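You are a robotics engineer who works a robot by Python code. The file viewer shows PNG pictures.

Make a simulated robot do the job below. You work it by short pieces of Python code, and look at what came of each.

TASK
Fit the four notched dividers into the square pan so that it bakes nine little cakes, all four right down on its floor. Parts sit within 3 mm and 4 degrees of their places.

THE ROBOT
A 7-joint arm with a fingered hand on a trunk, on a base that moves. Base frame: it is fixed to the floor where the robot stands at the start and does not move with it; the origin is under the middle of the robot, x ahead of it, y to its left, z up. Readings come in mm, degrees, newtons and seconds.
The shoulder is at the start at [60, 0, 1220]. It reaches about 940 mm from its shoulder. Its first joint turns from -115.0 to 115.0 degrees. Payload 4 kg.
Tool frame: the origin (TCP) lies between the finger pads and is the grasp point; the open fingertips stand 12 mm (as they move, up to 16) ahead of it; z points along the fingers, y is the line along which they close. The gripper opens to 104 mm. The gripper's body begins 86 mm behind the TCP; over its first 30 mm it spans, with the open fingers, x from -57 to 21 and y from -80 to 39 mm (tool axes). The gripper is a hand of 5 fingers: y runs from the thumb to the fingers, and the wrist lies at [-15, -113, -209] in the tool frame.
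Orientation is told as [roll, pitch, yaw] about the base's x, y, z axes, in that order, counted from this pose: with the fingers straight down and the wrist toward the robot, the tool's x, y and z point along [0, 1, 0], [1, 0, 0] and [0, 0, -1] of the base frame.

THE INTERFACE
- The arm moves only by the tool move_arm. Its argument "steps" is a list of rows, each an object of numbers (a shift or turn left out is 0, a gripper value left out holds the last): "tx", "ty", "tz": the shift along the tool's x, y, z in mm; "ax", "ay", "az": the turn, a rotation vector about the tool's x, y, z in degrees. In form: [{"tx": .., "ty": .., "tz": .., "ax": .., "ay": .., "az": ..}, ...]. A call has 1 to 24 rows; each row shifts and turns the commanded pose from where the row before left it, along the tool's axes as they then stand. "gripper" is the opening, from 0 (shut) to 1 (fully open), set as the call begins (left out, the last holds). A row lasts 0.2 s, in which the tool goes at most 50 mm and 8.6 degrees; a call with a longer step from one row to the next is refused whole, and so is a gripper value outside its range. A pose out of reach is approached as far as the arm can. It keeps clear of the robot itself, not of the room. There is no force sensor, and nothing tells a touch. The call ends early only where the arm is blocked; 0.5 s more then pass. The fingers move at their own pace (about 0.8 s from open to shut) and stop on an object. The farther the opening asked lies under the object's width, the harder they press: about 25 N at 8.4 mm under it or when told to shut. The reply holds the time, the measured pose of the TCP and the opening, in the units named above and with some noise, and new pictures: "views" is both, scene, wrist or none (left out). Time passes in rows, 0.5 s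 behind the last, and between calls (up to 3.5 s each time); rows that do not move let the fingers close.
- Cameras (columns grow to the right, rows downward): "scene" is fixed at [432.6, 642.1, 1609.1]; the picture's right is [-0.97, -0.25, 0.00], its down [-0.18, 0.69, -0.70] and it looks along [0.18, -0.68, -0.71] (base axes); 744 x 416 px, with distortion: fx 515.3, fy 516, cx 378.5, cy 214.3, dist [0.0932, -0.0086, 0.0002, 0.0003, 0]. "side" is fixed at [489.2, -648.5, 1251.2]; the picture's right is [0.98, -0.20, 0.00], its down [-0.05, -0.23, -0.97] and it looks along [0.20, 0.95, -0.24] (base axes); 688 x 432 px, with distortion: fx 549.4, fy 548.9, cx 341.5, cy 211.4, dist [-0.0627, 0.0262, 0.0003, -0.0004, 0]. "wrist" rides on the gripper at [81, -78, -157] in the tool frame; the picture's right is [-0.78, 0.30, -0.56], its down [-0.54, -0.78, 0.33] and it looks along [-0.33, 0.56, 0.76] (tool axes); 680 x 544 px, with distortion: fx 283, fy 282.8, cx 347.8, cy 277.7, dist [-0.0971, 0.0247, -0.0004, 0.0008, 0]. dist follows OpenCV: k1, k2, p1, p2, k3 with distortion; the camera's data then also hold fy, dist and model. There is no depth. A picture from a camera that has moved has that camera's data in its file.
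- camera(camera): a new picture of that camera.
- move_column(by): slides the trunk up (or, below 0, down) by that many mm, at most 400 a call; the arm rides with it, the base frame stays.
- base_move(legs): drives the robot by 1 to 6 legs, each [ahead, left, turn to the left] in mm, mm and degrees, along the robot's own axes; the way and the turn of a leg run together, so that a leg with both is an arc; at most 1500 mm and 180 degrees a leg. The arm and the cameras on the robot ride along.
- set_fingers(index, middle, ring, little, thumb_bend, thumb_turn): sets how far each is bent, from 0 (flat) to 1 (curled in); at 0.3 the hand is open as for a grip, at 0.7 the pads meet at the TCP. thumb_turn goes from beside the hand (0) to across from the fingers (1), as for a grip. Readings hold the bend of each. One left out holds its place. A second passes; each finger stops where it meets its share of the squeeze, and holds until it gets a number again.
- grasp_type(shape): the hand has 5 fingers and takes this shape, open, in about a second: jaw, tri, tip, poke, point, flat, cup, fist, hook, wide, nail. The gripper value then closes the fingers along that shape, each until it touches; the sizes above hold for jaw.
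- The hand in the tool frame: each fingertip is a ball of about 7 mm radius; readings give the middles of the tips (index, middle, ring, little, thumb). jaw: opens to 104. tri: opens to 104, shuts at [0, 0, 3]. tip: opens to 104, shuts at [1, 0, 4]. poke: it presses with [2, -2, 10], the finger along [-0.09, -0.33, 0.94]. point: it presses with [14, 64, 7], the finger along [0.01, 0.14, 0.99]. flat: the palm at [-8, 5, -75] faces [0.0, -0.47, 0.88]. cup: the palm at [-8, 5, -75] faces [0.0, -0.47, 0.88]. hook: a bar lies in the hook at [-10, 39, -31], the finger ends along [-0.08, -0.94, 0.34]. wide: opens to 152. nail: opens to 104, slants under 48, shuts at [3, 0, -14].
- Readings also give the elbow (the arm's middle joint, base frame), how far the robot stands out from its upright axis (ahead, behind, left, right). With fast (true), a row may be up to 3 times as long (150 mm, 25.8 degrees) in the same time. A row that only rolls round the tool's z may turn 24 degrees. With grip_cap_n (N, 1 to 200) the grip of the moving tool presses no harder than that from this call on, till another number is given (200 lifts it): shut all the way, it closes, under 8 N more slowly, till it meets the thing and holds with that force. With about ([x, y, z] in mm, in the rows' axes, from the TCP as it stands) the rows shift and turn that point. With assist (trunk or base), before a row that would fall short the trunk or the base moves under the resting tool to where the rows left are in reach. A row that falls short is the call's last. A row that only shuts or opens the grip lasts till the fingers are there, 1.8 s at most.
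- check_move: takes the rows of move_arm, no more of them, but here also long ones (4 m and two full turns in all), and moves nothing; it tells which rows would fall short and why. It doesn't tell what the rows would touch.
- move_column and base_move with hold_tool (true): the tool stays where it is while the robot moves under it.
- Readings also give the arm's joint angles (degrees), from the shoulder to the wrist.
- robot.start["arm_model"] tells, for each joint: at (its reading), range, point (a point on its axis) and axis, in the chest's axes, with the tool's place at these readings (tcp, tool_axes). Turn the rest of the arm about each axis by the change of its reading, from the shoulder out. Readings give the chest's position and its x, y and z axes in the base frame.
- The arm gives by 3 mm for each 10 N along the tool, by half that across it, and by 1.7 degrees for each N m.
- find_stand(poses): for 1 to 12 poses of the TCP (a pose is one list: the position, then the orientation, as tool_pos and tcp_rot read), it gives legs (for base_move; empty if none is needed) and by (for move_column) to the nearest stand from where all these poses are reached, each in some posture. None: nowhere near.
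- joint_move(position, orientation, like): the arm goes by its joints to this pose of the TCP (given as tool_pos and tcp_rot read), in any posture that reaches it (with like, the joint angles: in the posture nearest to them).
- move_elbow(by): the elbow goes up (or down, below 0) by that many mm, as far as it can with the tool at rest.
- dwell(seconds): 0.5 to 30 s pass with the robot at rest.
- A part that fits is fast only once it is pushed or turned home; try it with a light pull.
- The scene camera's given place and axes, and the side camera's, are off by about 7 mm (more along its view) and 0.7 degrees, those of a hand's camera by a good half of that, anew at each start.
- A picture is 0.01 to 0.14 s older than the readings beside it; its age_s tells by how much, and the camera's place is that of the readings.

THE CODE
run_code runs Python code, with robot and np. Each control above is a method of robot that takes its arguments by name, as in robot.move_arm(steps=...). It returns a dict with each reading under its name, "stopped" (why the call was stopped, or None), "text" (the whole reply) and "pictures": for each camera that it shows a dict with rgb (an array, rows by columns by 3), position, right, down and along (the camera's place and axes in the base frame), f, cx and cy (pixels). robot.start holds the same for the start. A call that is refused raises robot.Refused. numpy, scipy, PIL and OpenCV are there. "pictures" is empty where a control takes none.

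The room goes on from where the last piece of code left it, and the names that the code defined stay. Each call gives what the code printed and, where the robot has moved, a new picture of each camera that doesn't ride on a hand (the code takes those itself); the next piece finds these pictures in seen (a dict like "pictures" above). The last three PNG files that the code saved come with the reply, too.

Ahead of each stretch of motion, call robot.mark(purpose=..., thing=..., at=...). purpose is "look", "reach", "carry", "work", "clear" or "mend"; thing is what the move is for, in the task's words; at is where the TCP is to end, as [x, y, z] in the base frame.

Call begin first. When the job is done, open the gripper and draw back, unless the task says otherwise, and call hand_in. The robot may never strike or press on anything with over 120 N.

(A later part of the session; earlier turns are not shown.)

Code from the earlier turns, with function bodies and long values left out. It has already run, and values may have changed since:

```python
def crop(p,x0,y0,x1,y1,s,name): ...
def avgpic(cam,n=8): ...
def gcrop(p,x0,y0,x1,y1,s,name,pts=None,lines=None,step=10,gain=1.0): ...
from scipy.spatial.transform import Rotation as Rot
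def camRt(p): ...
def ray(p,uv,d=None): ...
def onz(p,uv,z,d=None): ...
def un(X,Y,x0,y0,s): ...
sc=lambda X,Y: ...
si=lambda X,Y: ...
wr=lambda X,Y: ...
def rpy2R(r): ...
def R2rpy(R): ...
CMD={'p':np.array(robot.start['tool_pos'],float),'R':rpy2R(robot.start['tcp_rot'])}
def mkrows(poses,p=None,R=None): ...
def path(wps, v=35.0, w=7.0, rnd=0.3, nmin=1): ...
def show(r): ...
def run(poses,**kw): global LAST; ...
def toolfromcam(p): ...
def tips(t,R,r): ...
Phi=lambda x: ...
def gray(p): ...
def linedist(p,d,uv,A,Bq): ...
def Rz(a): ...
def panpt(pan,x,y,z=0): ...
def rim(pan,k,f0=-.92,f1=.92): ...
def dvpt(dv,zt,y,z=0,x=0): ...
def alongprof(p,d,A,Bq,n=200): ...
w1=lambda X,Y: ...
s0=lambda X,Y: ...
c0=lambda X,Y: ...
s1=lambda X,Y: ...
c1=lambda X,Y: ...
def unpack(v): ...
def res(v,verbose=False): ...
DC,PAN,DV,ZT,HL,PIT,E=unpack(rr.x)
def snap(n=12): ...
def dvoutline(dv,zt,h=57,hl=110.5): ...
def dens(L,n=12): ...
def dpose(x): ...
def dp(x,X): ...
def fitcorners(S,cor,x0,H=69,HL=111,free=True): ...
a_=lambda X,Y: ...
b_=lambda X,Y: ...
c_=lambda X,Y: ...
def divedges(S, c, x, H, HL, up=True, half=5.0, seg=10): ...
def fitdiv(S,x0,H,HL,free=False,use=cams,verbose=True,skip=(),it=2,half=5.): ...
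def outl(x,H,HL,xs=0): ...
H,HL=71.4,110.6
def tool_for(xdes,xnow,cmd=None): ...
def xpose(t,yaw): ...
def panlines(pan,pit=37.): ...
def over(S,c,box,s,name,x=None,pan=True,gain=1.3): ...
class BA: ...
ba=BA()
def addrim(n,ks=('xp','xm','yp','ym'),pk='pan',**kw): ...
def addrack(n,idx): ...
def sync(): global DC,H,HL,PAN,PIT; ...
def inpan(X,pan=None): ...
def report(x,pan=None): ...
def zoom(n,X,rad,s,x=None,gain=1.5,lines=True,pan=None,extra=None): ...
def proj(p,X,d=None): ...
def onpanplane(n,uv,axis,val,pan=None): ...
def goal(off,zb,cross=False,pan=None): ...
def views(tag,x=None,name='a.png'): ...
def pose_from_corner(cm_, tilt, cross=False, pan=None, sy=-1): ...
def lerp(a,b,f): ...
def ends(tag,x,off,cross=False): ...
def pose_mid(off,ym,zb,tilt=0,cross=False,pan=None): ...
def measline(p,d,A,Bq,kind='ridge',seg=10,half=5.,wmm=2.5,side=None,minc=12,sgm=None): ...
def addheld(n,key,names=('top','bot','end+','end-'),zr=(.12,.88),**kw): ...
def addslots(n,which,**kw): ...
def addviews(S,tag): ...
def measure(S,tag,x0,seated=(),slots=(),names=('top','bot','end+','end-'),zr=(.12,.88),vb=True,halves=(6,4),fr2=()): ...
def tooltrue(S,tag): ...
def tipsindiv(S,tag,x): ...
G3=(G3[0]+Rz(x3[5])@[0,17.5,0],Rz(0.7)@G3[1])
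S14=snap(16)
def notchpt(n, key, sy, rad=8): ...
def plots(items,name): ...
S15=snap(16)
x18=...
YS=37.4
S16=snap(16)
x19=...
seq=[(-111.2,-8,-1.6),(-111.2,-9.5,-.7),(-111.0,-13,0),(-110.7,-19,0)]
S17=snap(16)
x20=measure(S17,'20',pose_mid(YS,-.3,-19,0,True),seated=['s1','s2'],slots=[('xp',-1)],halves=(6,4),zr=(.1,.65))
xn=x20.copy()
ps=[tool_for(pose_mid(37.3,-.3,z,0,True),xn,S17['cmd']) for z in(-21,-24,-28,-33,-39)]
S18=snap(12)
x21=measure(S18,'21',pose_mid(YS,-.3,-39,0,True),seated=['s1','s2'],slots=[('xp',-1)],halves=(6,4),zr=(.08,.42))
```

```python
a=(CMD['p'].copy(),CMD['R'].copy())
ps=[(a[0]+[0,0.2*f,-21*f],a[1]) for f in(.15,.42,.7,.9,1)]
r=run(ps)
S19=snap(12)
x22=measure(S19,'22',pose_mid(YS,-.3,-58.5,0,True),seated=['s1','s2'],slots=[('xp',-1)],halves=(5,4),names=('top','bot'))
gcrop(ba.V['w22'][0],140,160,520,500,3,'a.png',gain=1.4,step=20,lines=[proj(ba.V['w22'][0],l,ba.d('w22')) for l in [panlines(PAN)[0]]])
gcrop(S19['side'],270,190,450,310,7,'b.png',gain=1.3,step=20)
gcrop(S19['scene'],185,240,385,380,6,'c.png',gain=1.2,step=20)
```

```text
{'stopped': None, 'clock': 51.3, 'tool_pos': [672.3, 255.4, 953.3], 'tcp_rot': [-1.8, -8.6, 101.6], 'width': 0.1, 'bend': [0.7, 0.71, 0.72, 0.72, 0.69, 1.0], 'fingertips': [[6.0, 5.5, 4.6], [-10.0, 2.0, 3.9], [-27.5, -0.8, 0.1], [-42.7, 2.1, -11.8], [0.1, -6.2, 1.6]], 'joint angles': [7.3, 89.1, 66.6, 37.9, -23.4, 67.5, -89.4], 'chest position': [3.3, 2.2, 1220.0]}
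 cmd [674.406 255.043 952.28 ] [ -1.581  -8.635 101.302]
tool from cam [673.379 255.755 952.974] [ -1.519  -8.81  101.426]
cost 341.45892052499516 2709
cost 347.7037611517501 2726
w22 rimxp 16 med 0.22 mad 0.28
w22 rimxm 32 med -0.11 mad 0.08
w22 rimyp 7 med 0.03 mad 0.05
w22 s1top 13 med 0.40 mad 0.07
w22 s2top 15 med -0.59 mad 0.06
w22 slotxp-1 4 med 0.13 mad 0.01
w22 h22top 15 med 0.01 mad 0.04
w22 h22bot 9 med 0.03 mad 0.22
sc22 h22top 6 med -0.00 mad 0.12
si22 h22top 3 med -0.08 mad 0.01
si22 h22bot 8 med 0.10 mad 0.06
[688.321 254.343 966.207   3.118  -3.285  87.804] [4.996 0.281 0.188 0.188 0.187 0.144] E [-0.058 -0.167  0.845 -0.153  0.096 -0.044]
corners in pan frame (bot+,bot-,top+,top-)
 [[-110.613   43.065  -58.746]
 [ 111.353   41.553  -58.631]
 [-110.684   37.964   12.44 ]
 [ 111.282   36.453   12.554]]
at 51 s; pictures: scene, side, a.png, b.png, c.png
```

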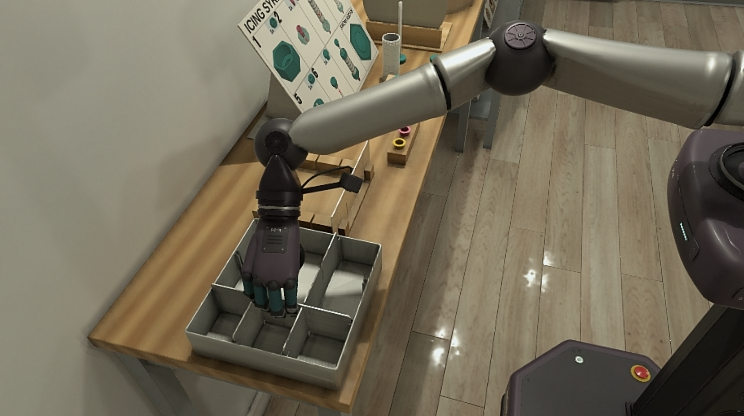

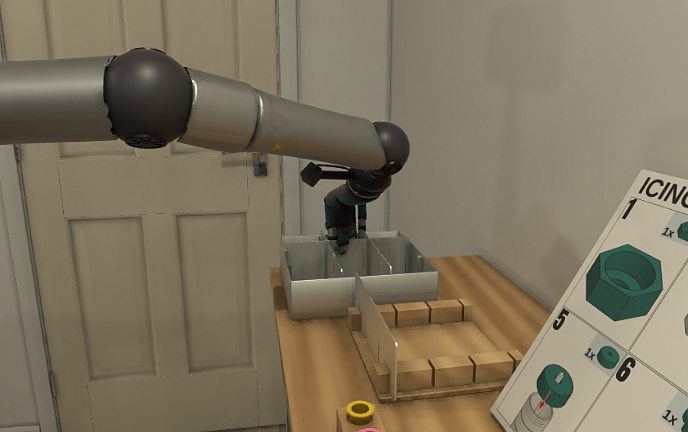

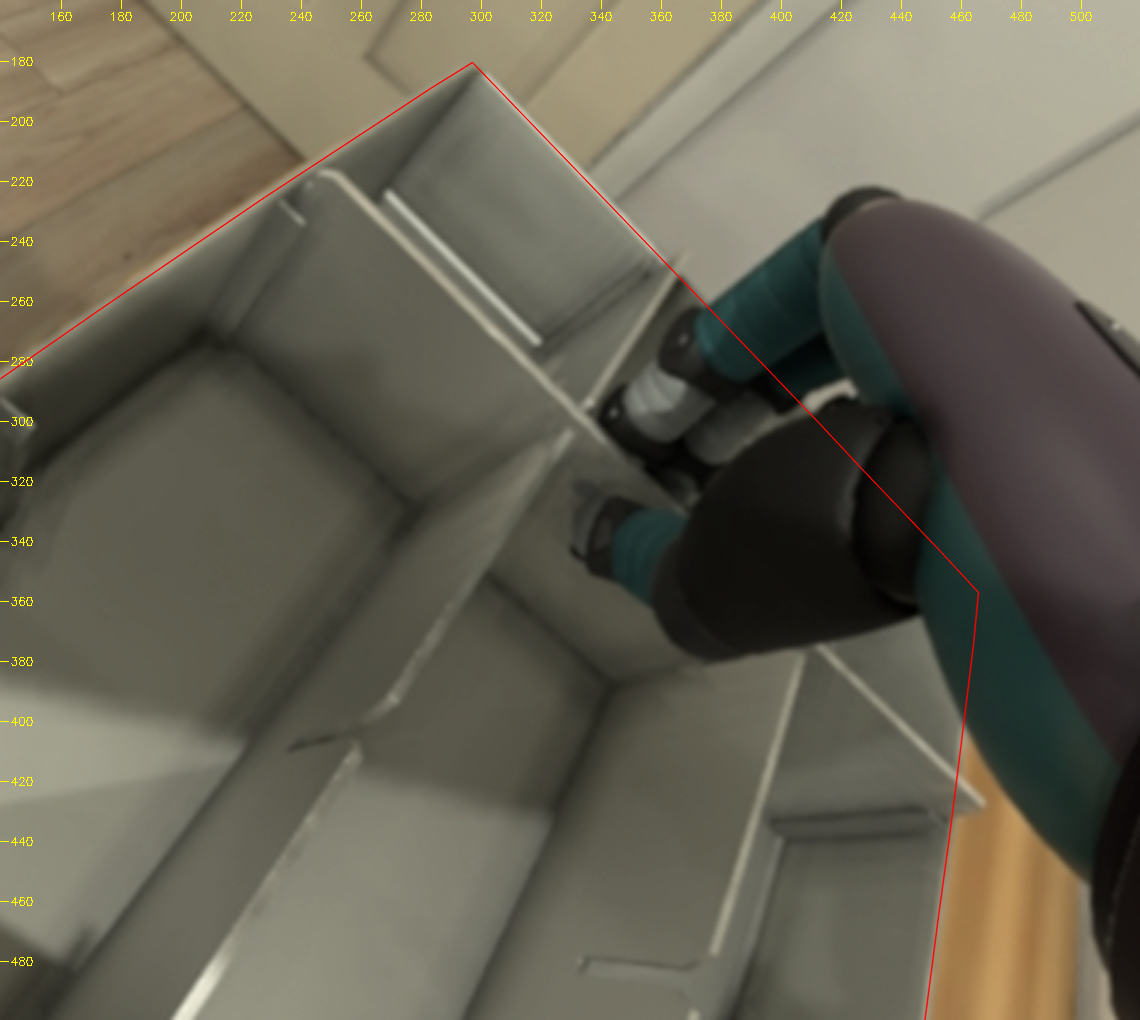

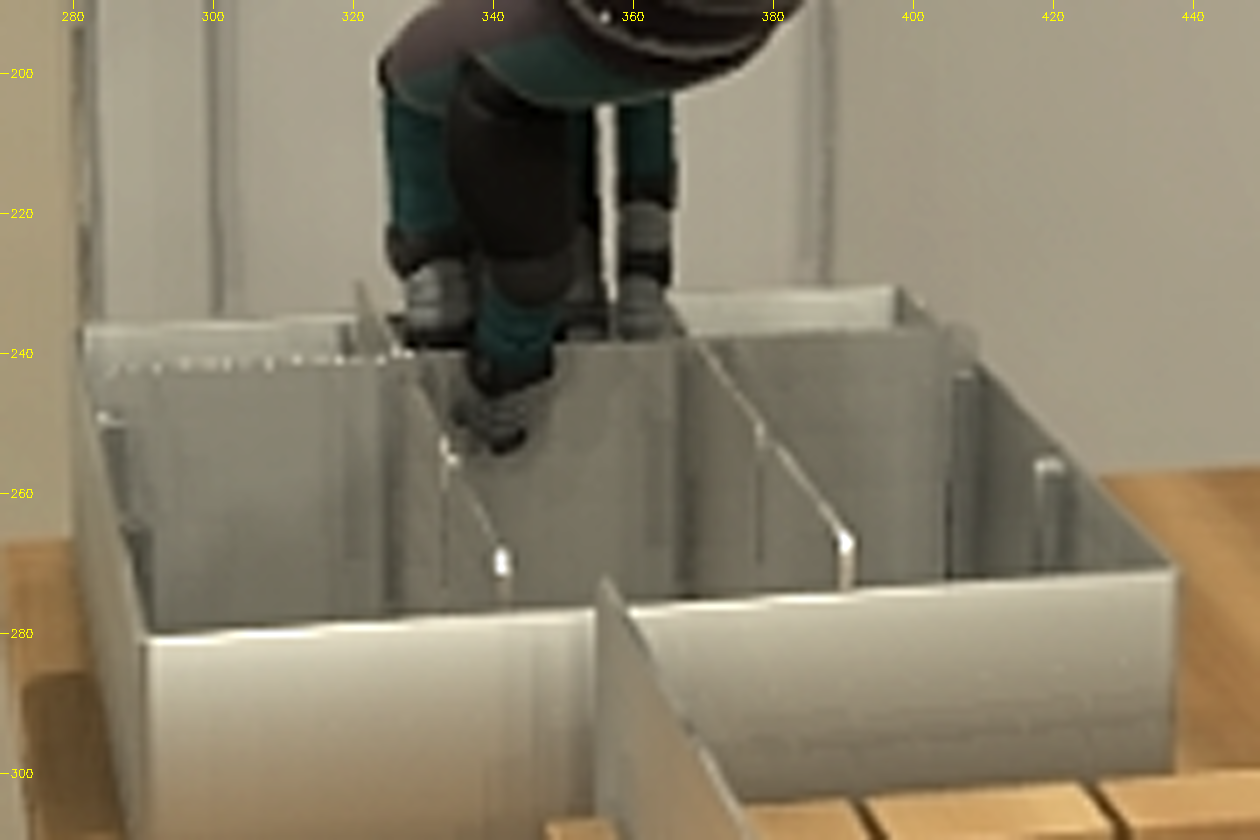

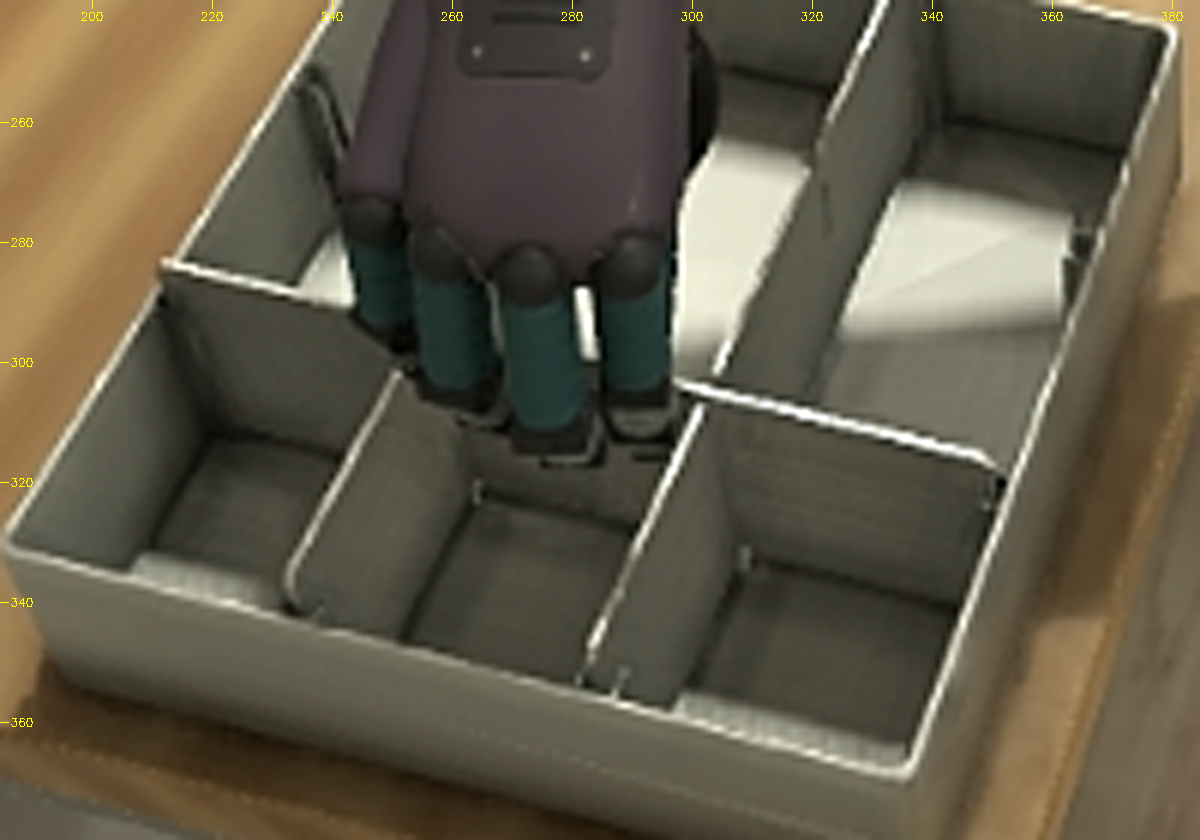

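```python
ba.L=[l for l in ba.L if not l[1].startswith('h22')]
x1=xpose([*ba.par['dv'][0:2],ba.par['zt'][0]],ba.par['dv'][2]); x3n=xpose([*ba.par['dv'][6:8],ba.par['zt'][0]],ba.par['dv'][8])
G1=tool_for(x1,x3n,dict(p=G3[0],R=G3[1])); G1=(G1[0]+[0,0.3,0],G1[1]); print(G1[0],R2rpy(G1[1]))
up=CMD['p']+[0,0,62]
robot.mark(purpose='clear',thing='first notch-down divider',at=up.tolist())
r=run([(CMD['p'].copy(),CMD['R'].copy())],gripper=0.21)
ps=path([(up,CMD['R']),(G1[0]+[0,0,60],G1[1]),G1],v=34,w=8.2,rnd=.38); print(len(ps))
print(np.round([np.r_[p,R2rpy(R)[2]] for p,R in ps]))
print(robot.check_move(steps=mkrows(ps))['text'])
robot.mark(purpose='reach',thing='second notch-down divider',at=G1[0].tolist())
r=run(ps)
S20=snap()
O=outl(x1,H,HL)
gcrop(S20['wrist'],90,130,490,500,3,'a.png',gain=1.3,step=20,lines=[proj(S20['wrist'],O,DC['wrist'])])
gcrop(S20['side'],270,190,550,410,5,'b.png',gain=1.3,step=20)
gcrop(S20['scene'],175,100,395,400,4,'c.png',gain=1.2,step=20)
```

```text
[661.263 -11.527 958.791] [-1.285 -9.788 12.326]
{'stopped': None, 'clock': 52.6, 'tool_pos': [672.7, 255.3, 952.8], 'tcp_rot': [-1.8, -8.6, 101.6], 'width': 24.2, 'bend': [0.61, 0.62, 0.62, 0.62, 0.6, 1.0], 'fingertips': [[5.9, 17.9, 4.2], [-11.1, 17.6, 4.7], [-27.8, 17.9, 0.5], [-42.7, 20.2, -11.4], [0.0, -18.8, 1.8]], 'joint angles': [7.3, 89.1, 66.6, 37.8, -23.4, 67.5, -89.4], 'chest position': [3.5, 2.3, 1220.0]}
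 cmd [674.406 255.043 952.28 ] [ -1.581  -8.635 101.302]
16
[[ 674.  255.  965.  101.]
 [ 674.  255.  992.  101.]
 [ 674.  241. 1015.   97.]
 [ 673.  217. 1015.   89.]
 [ 671.  193. 1015.   81.]
 [ 670.  170. 1016.   73.]
 [ 669.  146. 1016.   65.]
 [ 668.  122. 1017.   57.]
 [ 667.   99. 1017.   49.]
 [ 666.   75. 1017.   41.]
 [ 664.   51. 1018.   33.]
 [ 663.   28. 1018.   25.]
 [ 662.    4. 1019.   18.]
 [ 661.  -11.  998.   12.]
 [ 661.  -12.  972.   12.]
 [ 661.  -12.  959.   12.]]
every row is in reach
fingertips at the last pose, as now bent (base frame): [[677.0, -2.0, 958.0], [680.0, -18.0, 958.0], [683.0, -35.0, 963.0], [686.0, -49.0, 975.0], [642.0, -15.0, 953.0]]
{'stopped': None, 'clock': 56.6, 'tool_pos': [659.9, -11.0, 960.0], 'tcp_rot': [-1.2, -9.6, 12.5], 'width': 24.5, 'bend': [0.61, 0.62, 0.62, 0.62, 0.6, 1.0], 'fingertips': [[5.9, 17.9, 4.2], [-11.1, 17.6, 4.7], [-27.8, 17.9, 0.5], [-42.7, 20.2, -11.4], [0.0, -18.8, 1.8]], 'joint angles': [24.4, 53.6, 23.7, 96.6, -7.5, -10.7, -22.3], 'chest position': [2.3, -0.3, 1219.5]}
 cmd [661.263 -11.527 958.791] [-1.285 -9.788 12.326]
tool from cam [660.208 -11.946 959.24 ] [-1.23  -9.702 12.356]
at 57 s; pictures: scene, side, a.png, b.png, c.png
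```

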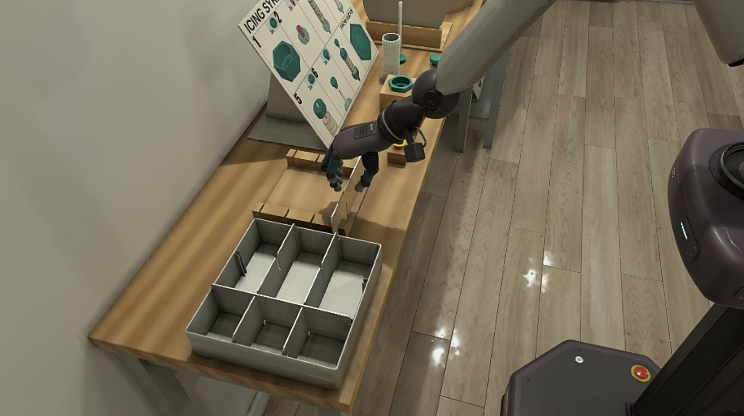

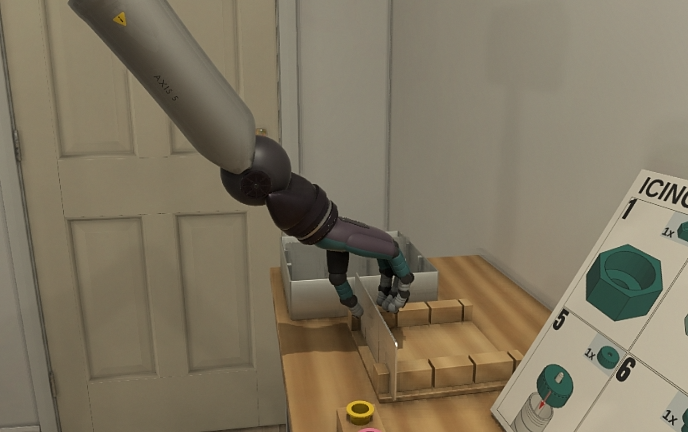

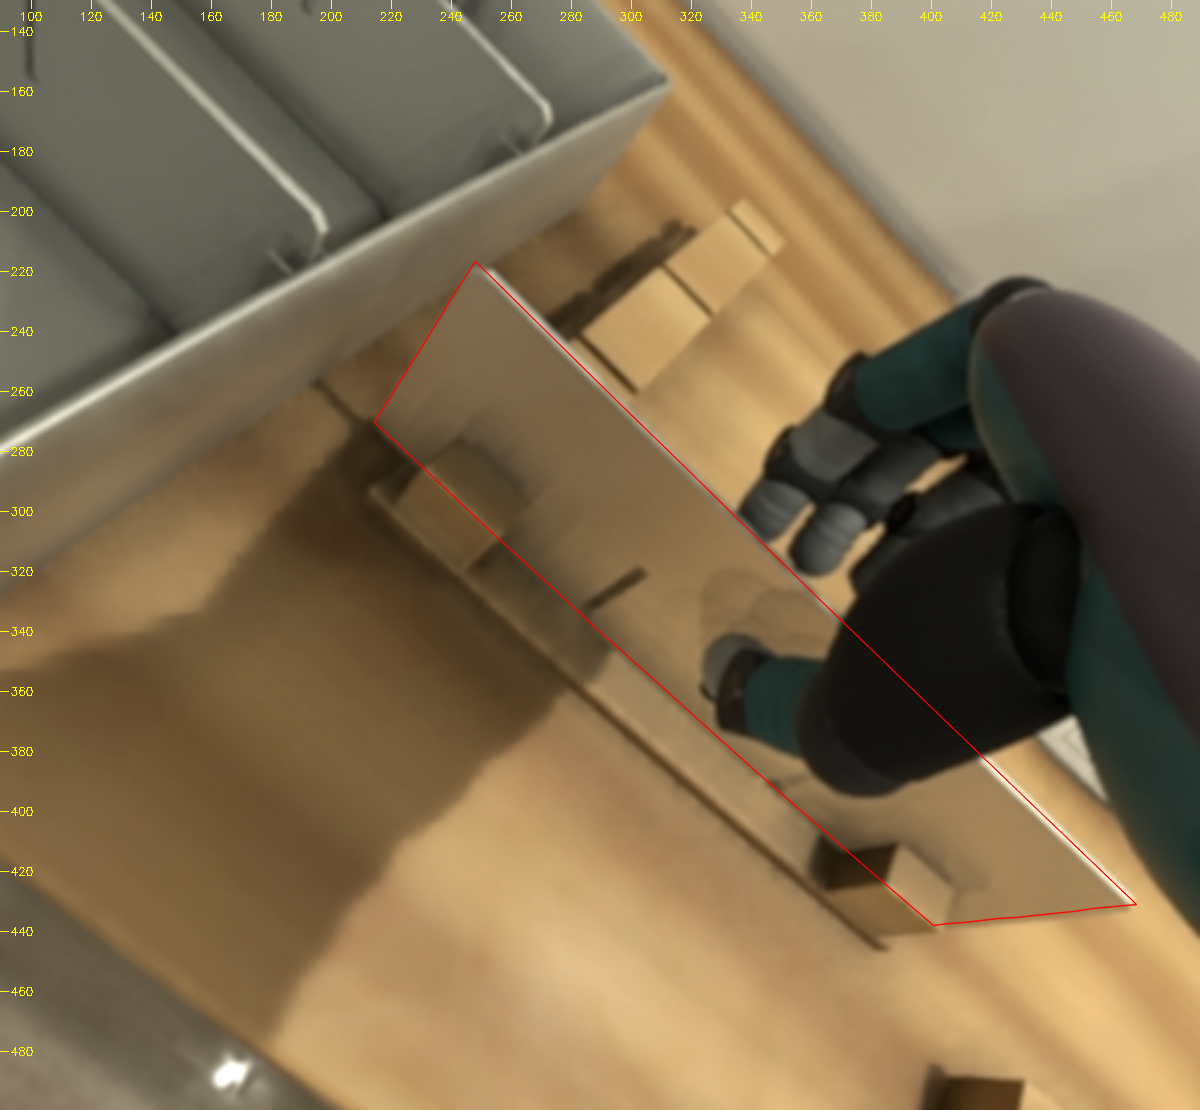

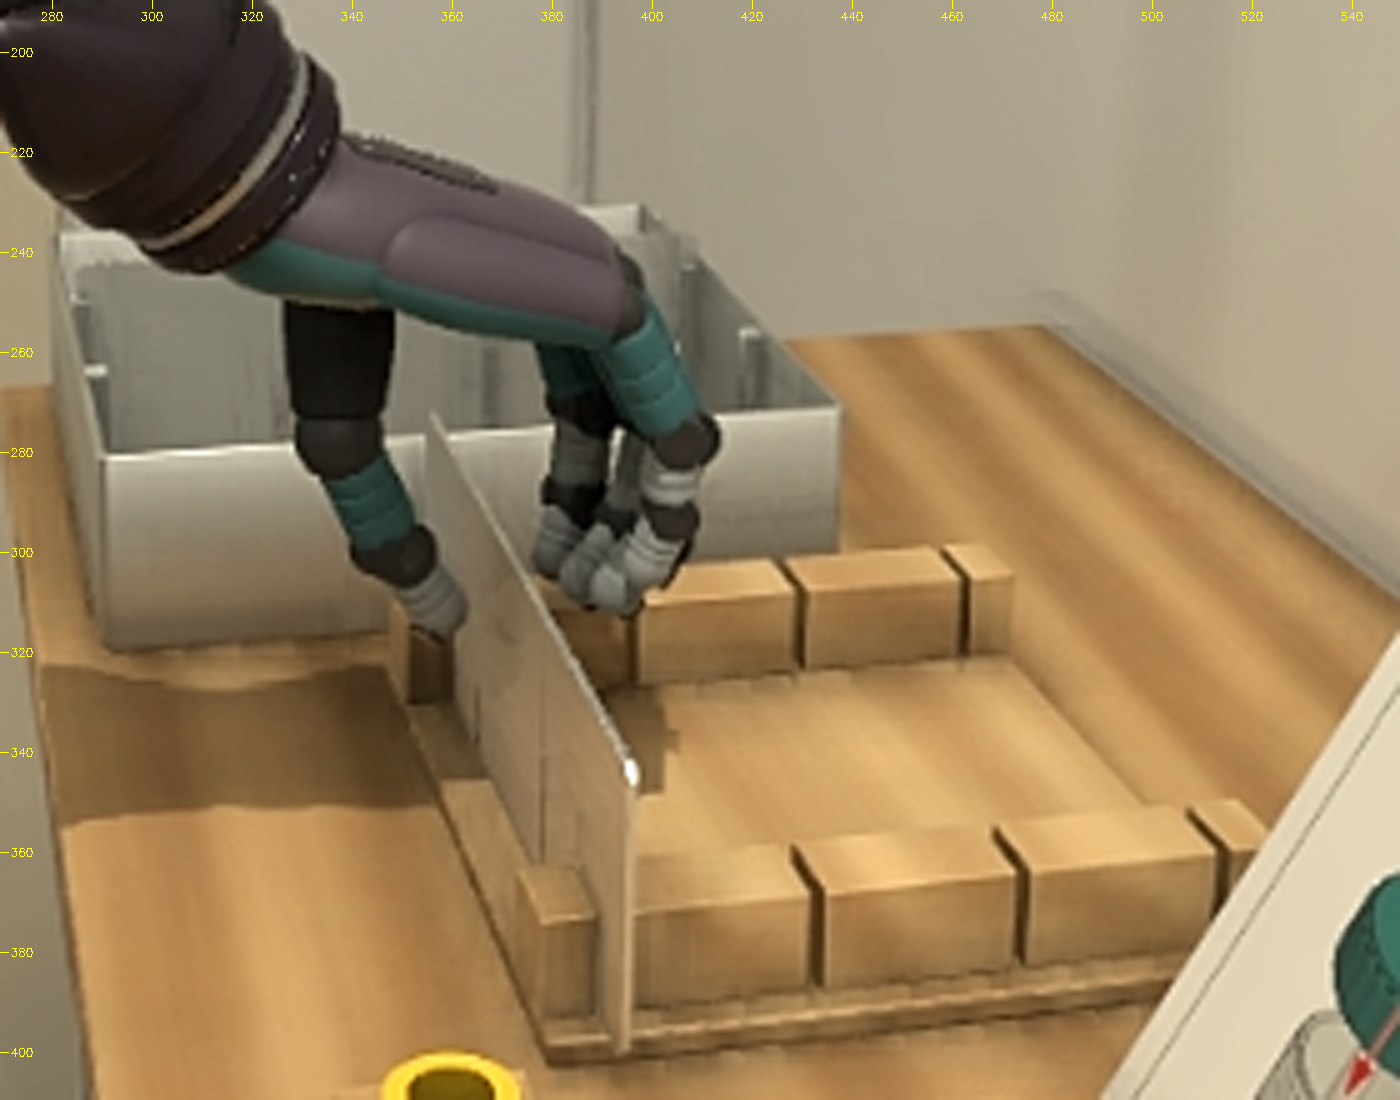

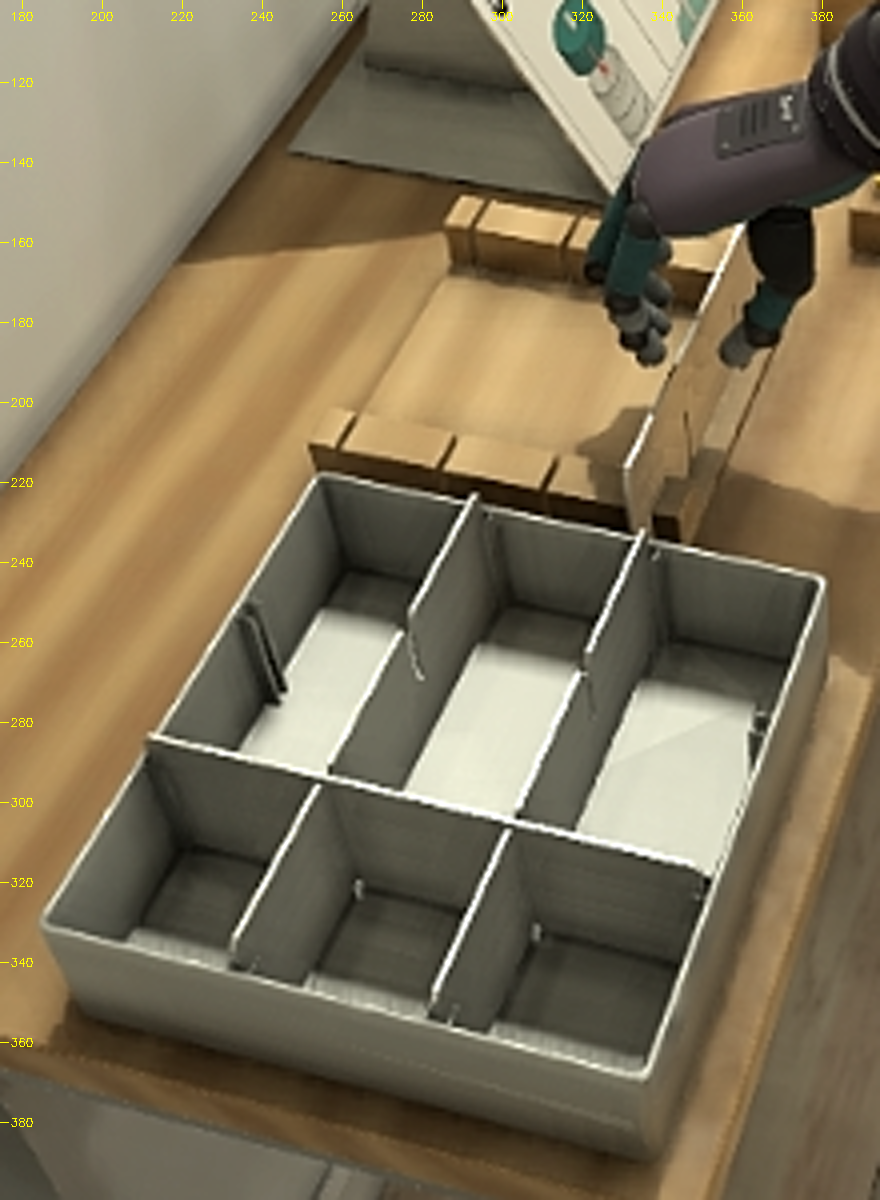

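```python
r=run([(CMD['p'].copy(),CMD['R'].copy())],gripper=0.0)
up=CMD['p']+[0,0,92]
robot.mark(purpose='carry',thing='second notch-down divider',at=up.tolist())
r=run(path([(up,CMD['R'])],v=20))
S21=snap()
x24=measure(S21,'24',x1+np.r_[0,2,93,0,0,-1],halves=(7,5,4),seated=['s1','s2'])
print(tipsindiv(S21,'24',x24))
O=outl(x24,H,HL)
gcrop(S21['wrist'],130,130,490,460,4,'a.png',gain=1.3,step=20,lines=[proj(S21['wrist'],O,ba.d('w24'))])
gcrop(S21['side'],300,170,440,350,6,'b.png',gain=1.3,step=20,lines=[proj(S21['side'],O,DC['side'])])
```

```text
{'stopped': None, 'clock': 58.2, 'tool_pos': [660.3, -10.7, 958.7], 'tcp_rot': [-1.2, -9.6, 12.4], 'width': 0.2, 'bend': [0.69, 0.71, 0.71, 0.72, 0.69, 1.0], 'fingertips': [[7.3, 6.3, 4.7], [-12.1, 1.7, 2.1], [-27.9, -0.4, 1.2], [-43.0, 2.3, -12.1], [1.4, -7.5, 1.9]], 'joint angles': [24.4, 53.7, 23.6, 96.6, -7.4, -10.8, -22.2], 'chest position': [2.4, -0.3, 1219.5]}
 cmd [661.263 -11.527 958.791] [-1.285 -9.788 12.326]
{'stopped': None, 'clock': 60.2, 'tool_pos': [659.6, -12.5, 1051.5], 'tcp_rot': [-1.2, -9.6, 12.5], 'width': 0.2, 'bend': [0.7, 0.71, 0.72, 0.72, 0.68, 1.0], 'fingertips': [[7.3, 5.0, 4.7], [-10.5, 2.0, 3.0], [-28.6, -1.3, 0.5], [-43.0, 2.3, -12.1], [0.9, -6.8, 1.9]], 'joint angles': [26.5, 41.9, 26.6, 97.5, -6.0, -0.4, -20.0], 'chest position': [2.3, -0.2, 1219.5]}
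 cmd [ 661.263  -11.527 1050.791] [-1.285 -9.788 12.326]
tool from cam [ 660.801  -12.332 1050.985] [-1.188 -9.705 12.357]
cost 374.8273901462664 2839
cost 371.3031026509155 2868
cost 366.8200781150776 2867
w24 rimxp 11 med 0.08 mad 0.08
w24 rimxm 17 med -0.07 mad 0.02
w24 rimyp 33 med 0.01 mad 0.05
w24 rimym 18 med -0.02 mad 0.08
w24 s1top 14 med 0.25 mad 0.08
w24 s2top 17 med -0.08 mad 0.05
w24 h24top 14 med 0.01 mad 0.04
w24 h24bot 16 med 0.02 mad 0.06
w24 h24end- 5 med 0.02 mad 0.21
sc24 h24top 4 med 0.16 mad 0.09
sc24 h24bot 6 med 0.15 mad 0.04
sc24 h24end+ 2 med -0.03 mad 0.10
si24 h24top 4 med -0.03 mad 0.25
si24 h24bot 3 med 0.13 mad 0.04
si24 h24end+ 1 med 0.06 mad 0.00
si24 h24end- 5 med 0.07 mad 0.04
[ 660.699  -26.684 1062.949   -1.235    0.747    0.027] [0.179 0.334 0.258 0.122 0.15  0.076] E [-0.128  0.061  1.308  0.053 -0.049 -0.029]
corners in pan frame (bot+,bot-,top+,top-)
 [[ -23.018 -135.197   35.503]
 [ -16.042 -357.007   40.285]
 [ -22.136 -133.631  106.848]
 [ -15.159 -355.441  111.629]]
[[  5.342  22.983 -16.325]
 [  5.911   4.897 -15.181]
 [  6.11  -13.574 -13.307]
 [ 10.316 -27.375  -0.233]
 [ -5.148  14.17  -15.754]]
at 60 s; pictures: scene, side, a.png, b.png
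```

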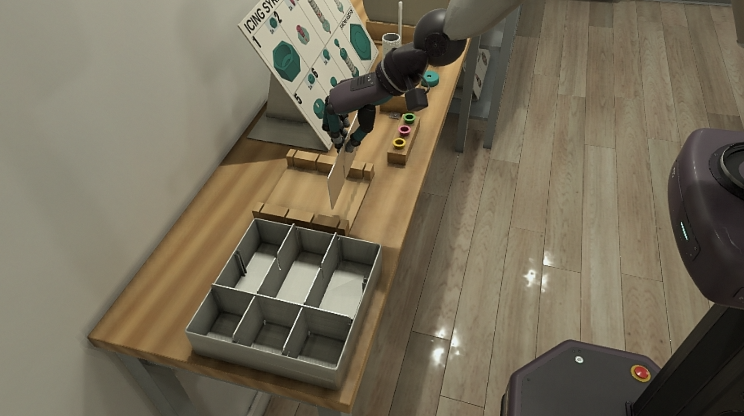

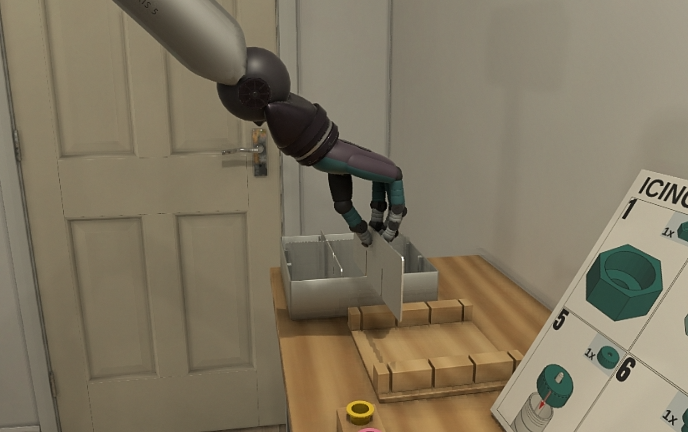

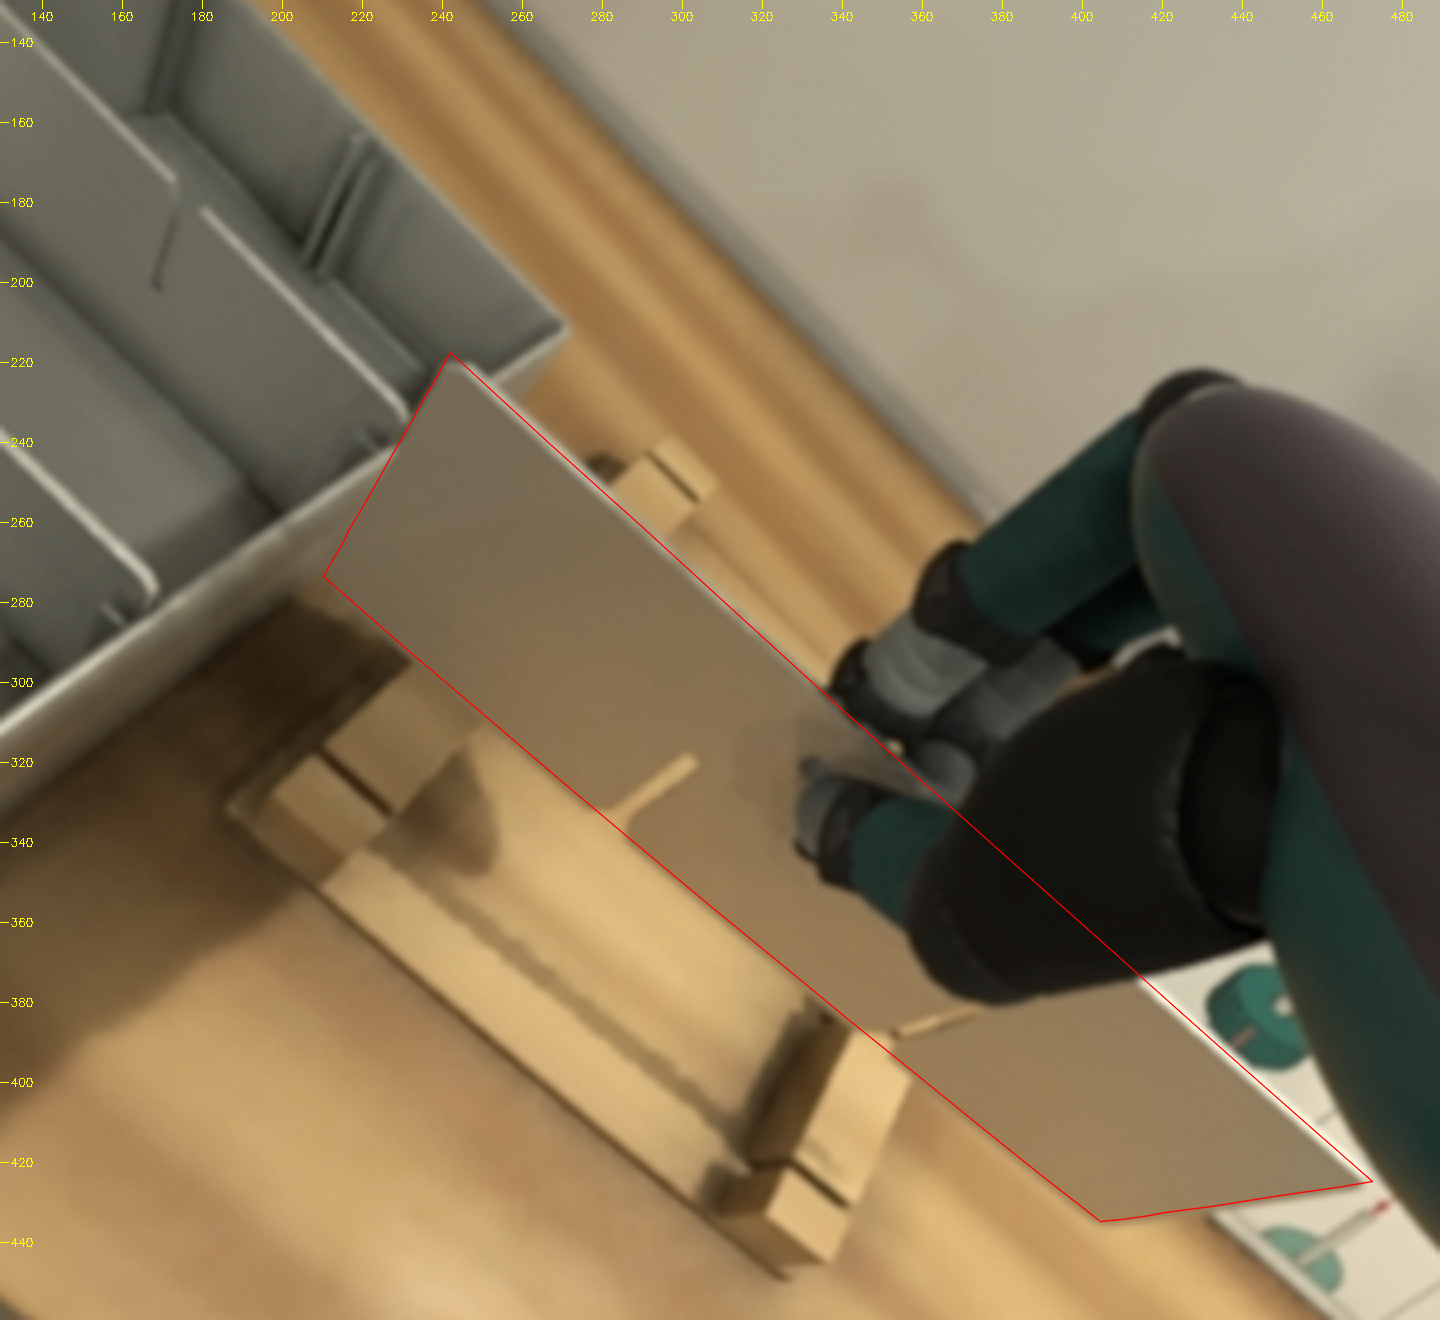

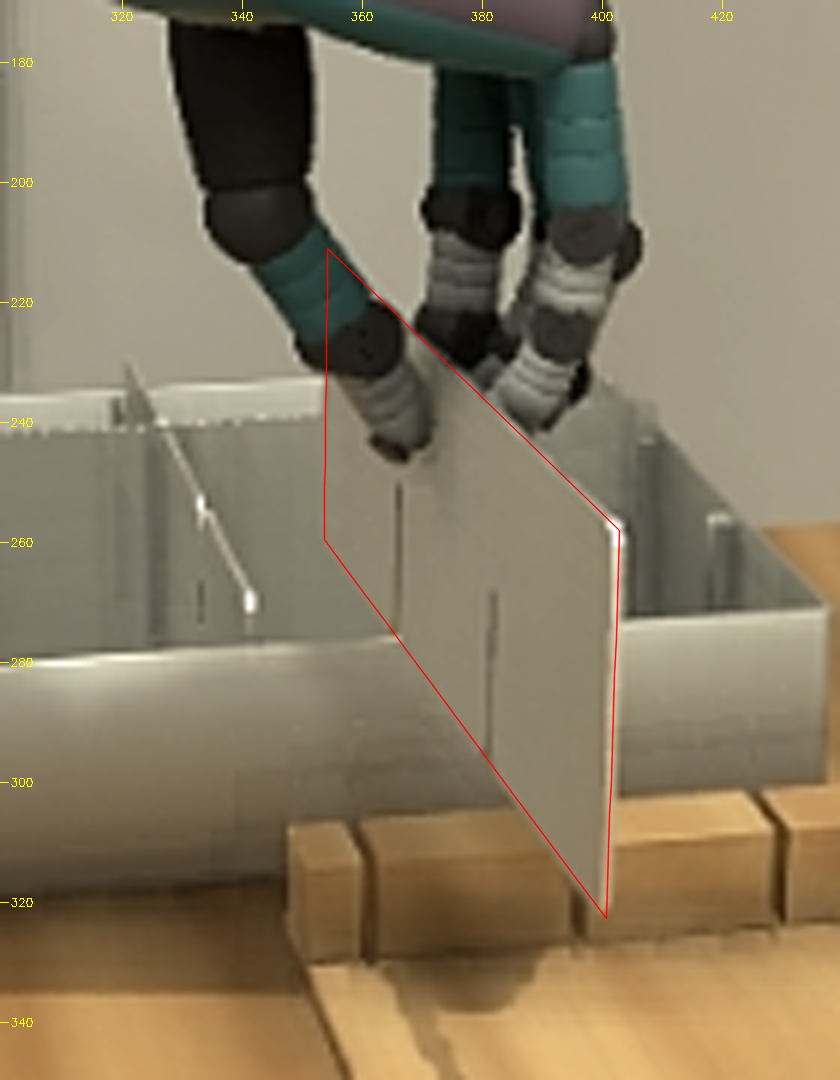

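```python
offs=[]
for S_,t_ in((S14,'17'),(S15,'18'),(S16,'19'),(S17,'20'),(S18,'21')):
    t,R=tooltrue(S_,t_); offs.append(np.r_[t-S_['cmd']['p'],np.degrees(Rot.from_matrix(R@S_['cmd']['R'].T).as_rotvec())])
offs=np.array(offs); print(offs); o=offs.mean(0)
t,R=tooltrue(S21,'24'); print(t-S21['cmd']['p'])
xh=pose_from_corner((-110.0,-PIT,13),-2.5,cross=True,sy=1); report(xh)
T_=tool_for(xh,x24,dict(p=t,R=R)); T_=(T_[0]-o[:3],Rot.from_rotvec(-np.radians(o[3:])).as_matrix()@T_[1]); print(T_[0],R2rpy(T_[1]))
ps=path([(np.r_[T_[0][:2],CMD['p'][2]],T_[1]),T_],v=30,w=8.2,rnd=.45); print(len(ps))
print(robot.check_move(steps=mkrows(ps+[(T_[0]-[0,0,80],T_[1])]))['text'])
robot.mark(purpose='carry',thing='second notch-down divider',at=(T_[0]-[0,0,76]).tolist())
r=run(ps)
S22=snap(16)
x25=measure(S22,'25',xh,seated=['s1','s2'],slots=[('xm',-1),('xp',-1)],halves=(7,5,4))
ends('25',x25,-PIT,True)
gcrop(ba.V['w25'][0],60,130,520,540,3,'c.png',gain=1.3,step=20,lines=[proj(ba.V['w25'][0],l,ba.d('w25')) for l in [outl(x25,H,HL),panlines(PAN)[0]]])
```

```text
[[-0.687  2.344  0.993  0.158 -0.024 -0.113]
 [-0.721  1.439  1.084 -0.072 -0.039 -0.137]
 [-1.483  1.306 -0.027 -0.177  0.184 -0.266]
 [-0.901  1.258 -0.535  0.149 -0.187 -0.188]
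 [-0.724  0.776 -0.518  0.02  -0.091  0.081]]
[ 0.49  -0.801 -0.792]
corners in pan frame (bot+,bot-,top+,top-)
 [[-110.     -37.449   13.   ]
 [ 111.76   -37.449   22.682]
 [-113.113  -37.449   84.3  ]
 [ 108.647  -37.449   93.982]]
[ 670.37   180.034 1029.402] [ -2.547 -10.155 101.012]
13
every row is in reach
fingertips at the last pose, as now bent (base frame): [[661.0, 185.0, 945.0], [679.0, 185.0, 947.0], [696.0, 184.0, 951.0], [710.0, 188.0, 964.0], [669.0, 174.0, 946.0]]
{'stopped': None, 'clock': 63.3, 'tool_pos': [668.5, 180.5, 1029.6], 'tcp_rot': [-2.3, -10.3, 100.8], 'width': 0.2, 'bend': [0.7, 0.72, 0.72, 0.72, 0.68, 1.0], 'fingertips': [[6.2, 4.6, 3.5], [-10.5, 2.0, 3.0], [-28.6, -1.3, 0.5], [-43.0, 2.3, -12.1], [0.9, -6.8, 1.9]], 'joint angles': [19.1, 82.1, 70.8, 47.2, -23.4, 71.7, -87.8], 'chest position': [2.1, 0.4, 1219.7]}
 cmd [ 670.37   180.034 1029.402] [ -2.547 -10.155 101.012]
tool from cam [ 668.54   180.17  1029.066] [ -2.25  -10.268 100.753]
cost 407.58624976464756 2995
cost 402.68512136992103 3014
cost 392.9537105388747 3015
w25 rimxp 3 med -0.00 mad 0.00
w25 rimxm 10 med -0.12 mad 0.07
w25 rimyp 9 med 0.04 mad 0.04
w25 rimym 28 med -0.04 mad 0.06
w25 s1top 10 med 0.03 mad 0.04
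w25 s2top 7 med 0.03 mad 0.04
w25 slotxm-1 1 med -0.18 mad 0.00
w25 slotxp-1 2 med -0.03 mad 0.02
w25 h25top 15 med -0.02 mad 0.09
w25 h25bot 8 med -0.02 mad 0.15
w25 h25end+ 3 med -0.13 mad 0.19
w25 h25end- 5 med -0.00 mad 0.03
sc25 h25top 6 med 0.10 mad 0.02
sc25 h25bot 4 med -0.05 mad 0.06
sc25 h25end+ 2 med -0.20 mad 0.06
sc25 h25end- 2 med 0.02 mad 0.07
si25 h25top 8 med 0.03 mad 0.20
si25 h25bot 9 med 0.09 mad 0.11
si25 h25end+ 3 med 1.48 mad 0.20
si25 h25end- 1 med 0.09 mad 0.00
[ 684.397  179.552 1041.939   -1.557   -1.995   88.567] [0.165 0.152 0.12  0.154 0.14  0.077] E [ 0.536  0.01   0.786  0.025  0.203 -0.055]
corners in pan frame (bot+,bot-,top+,top-)
 [[-109.397  -37.927   12.532]
 [ 112.397  -36.608   21.305]
 [-112.216  -38.327   83.843]
 [ 109.578  -37.008   92.616]]
at 63 s; pictures: scene, side, a.png, b.png, c.png
```

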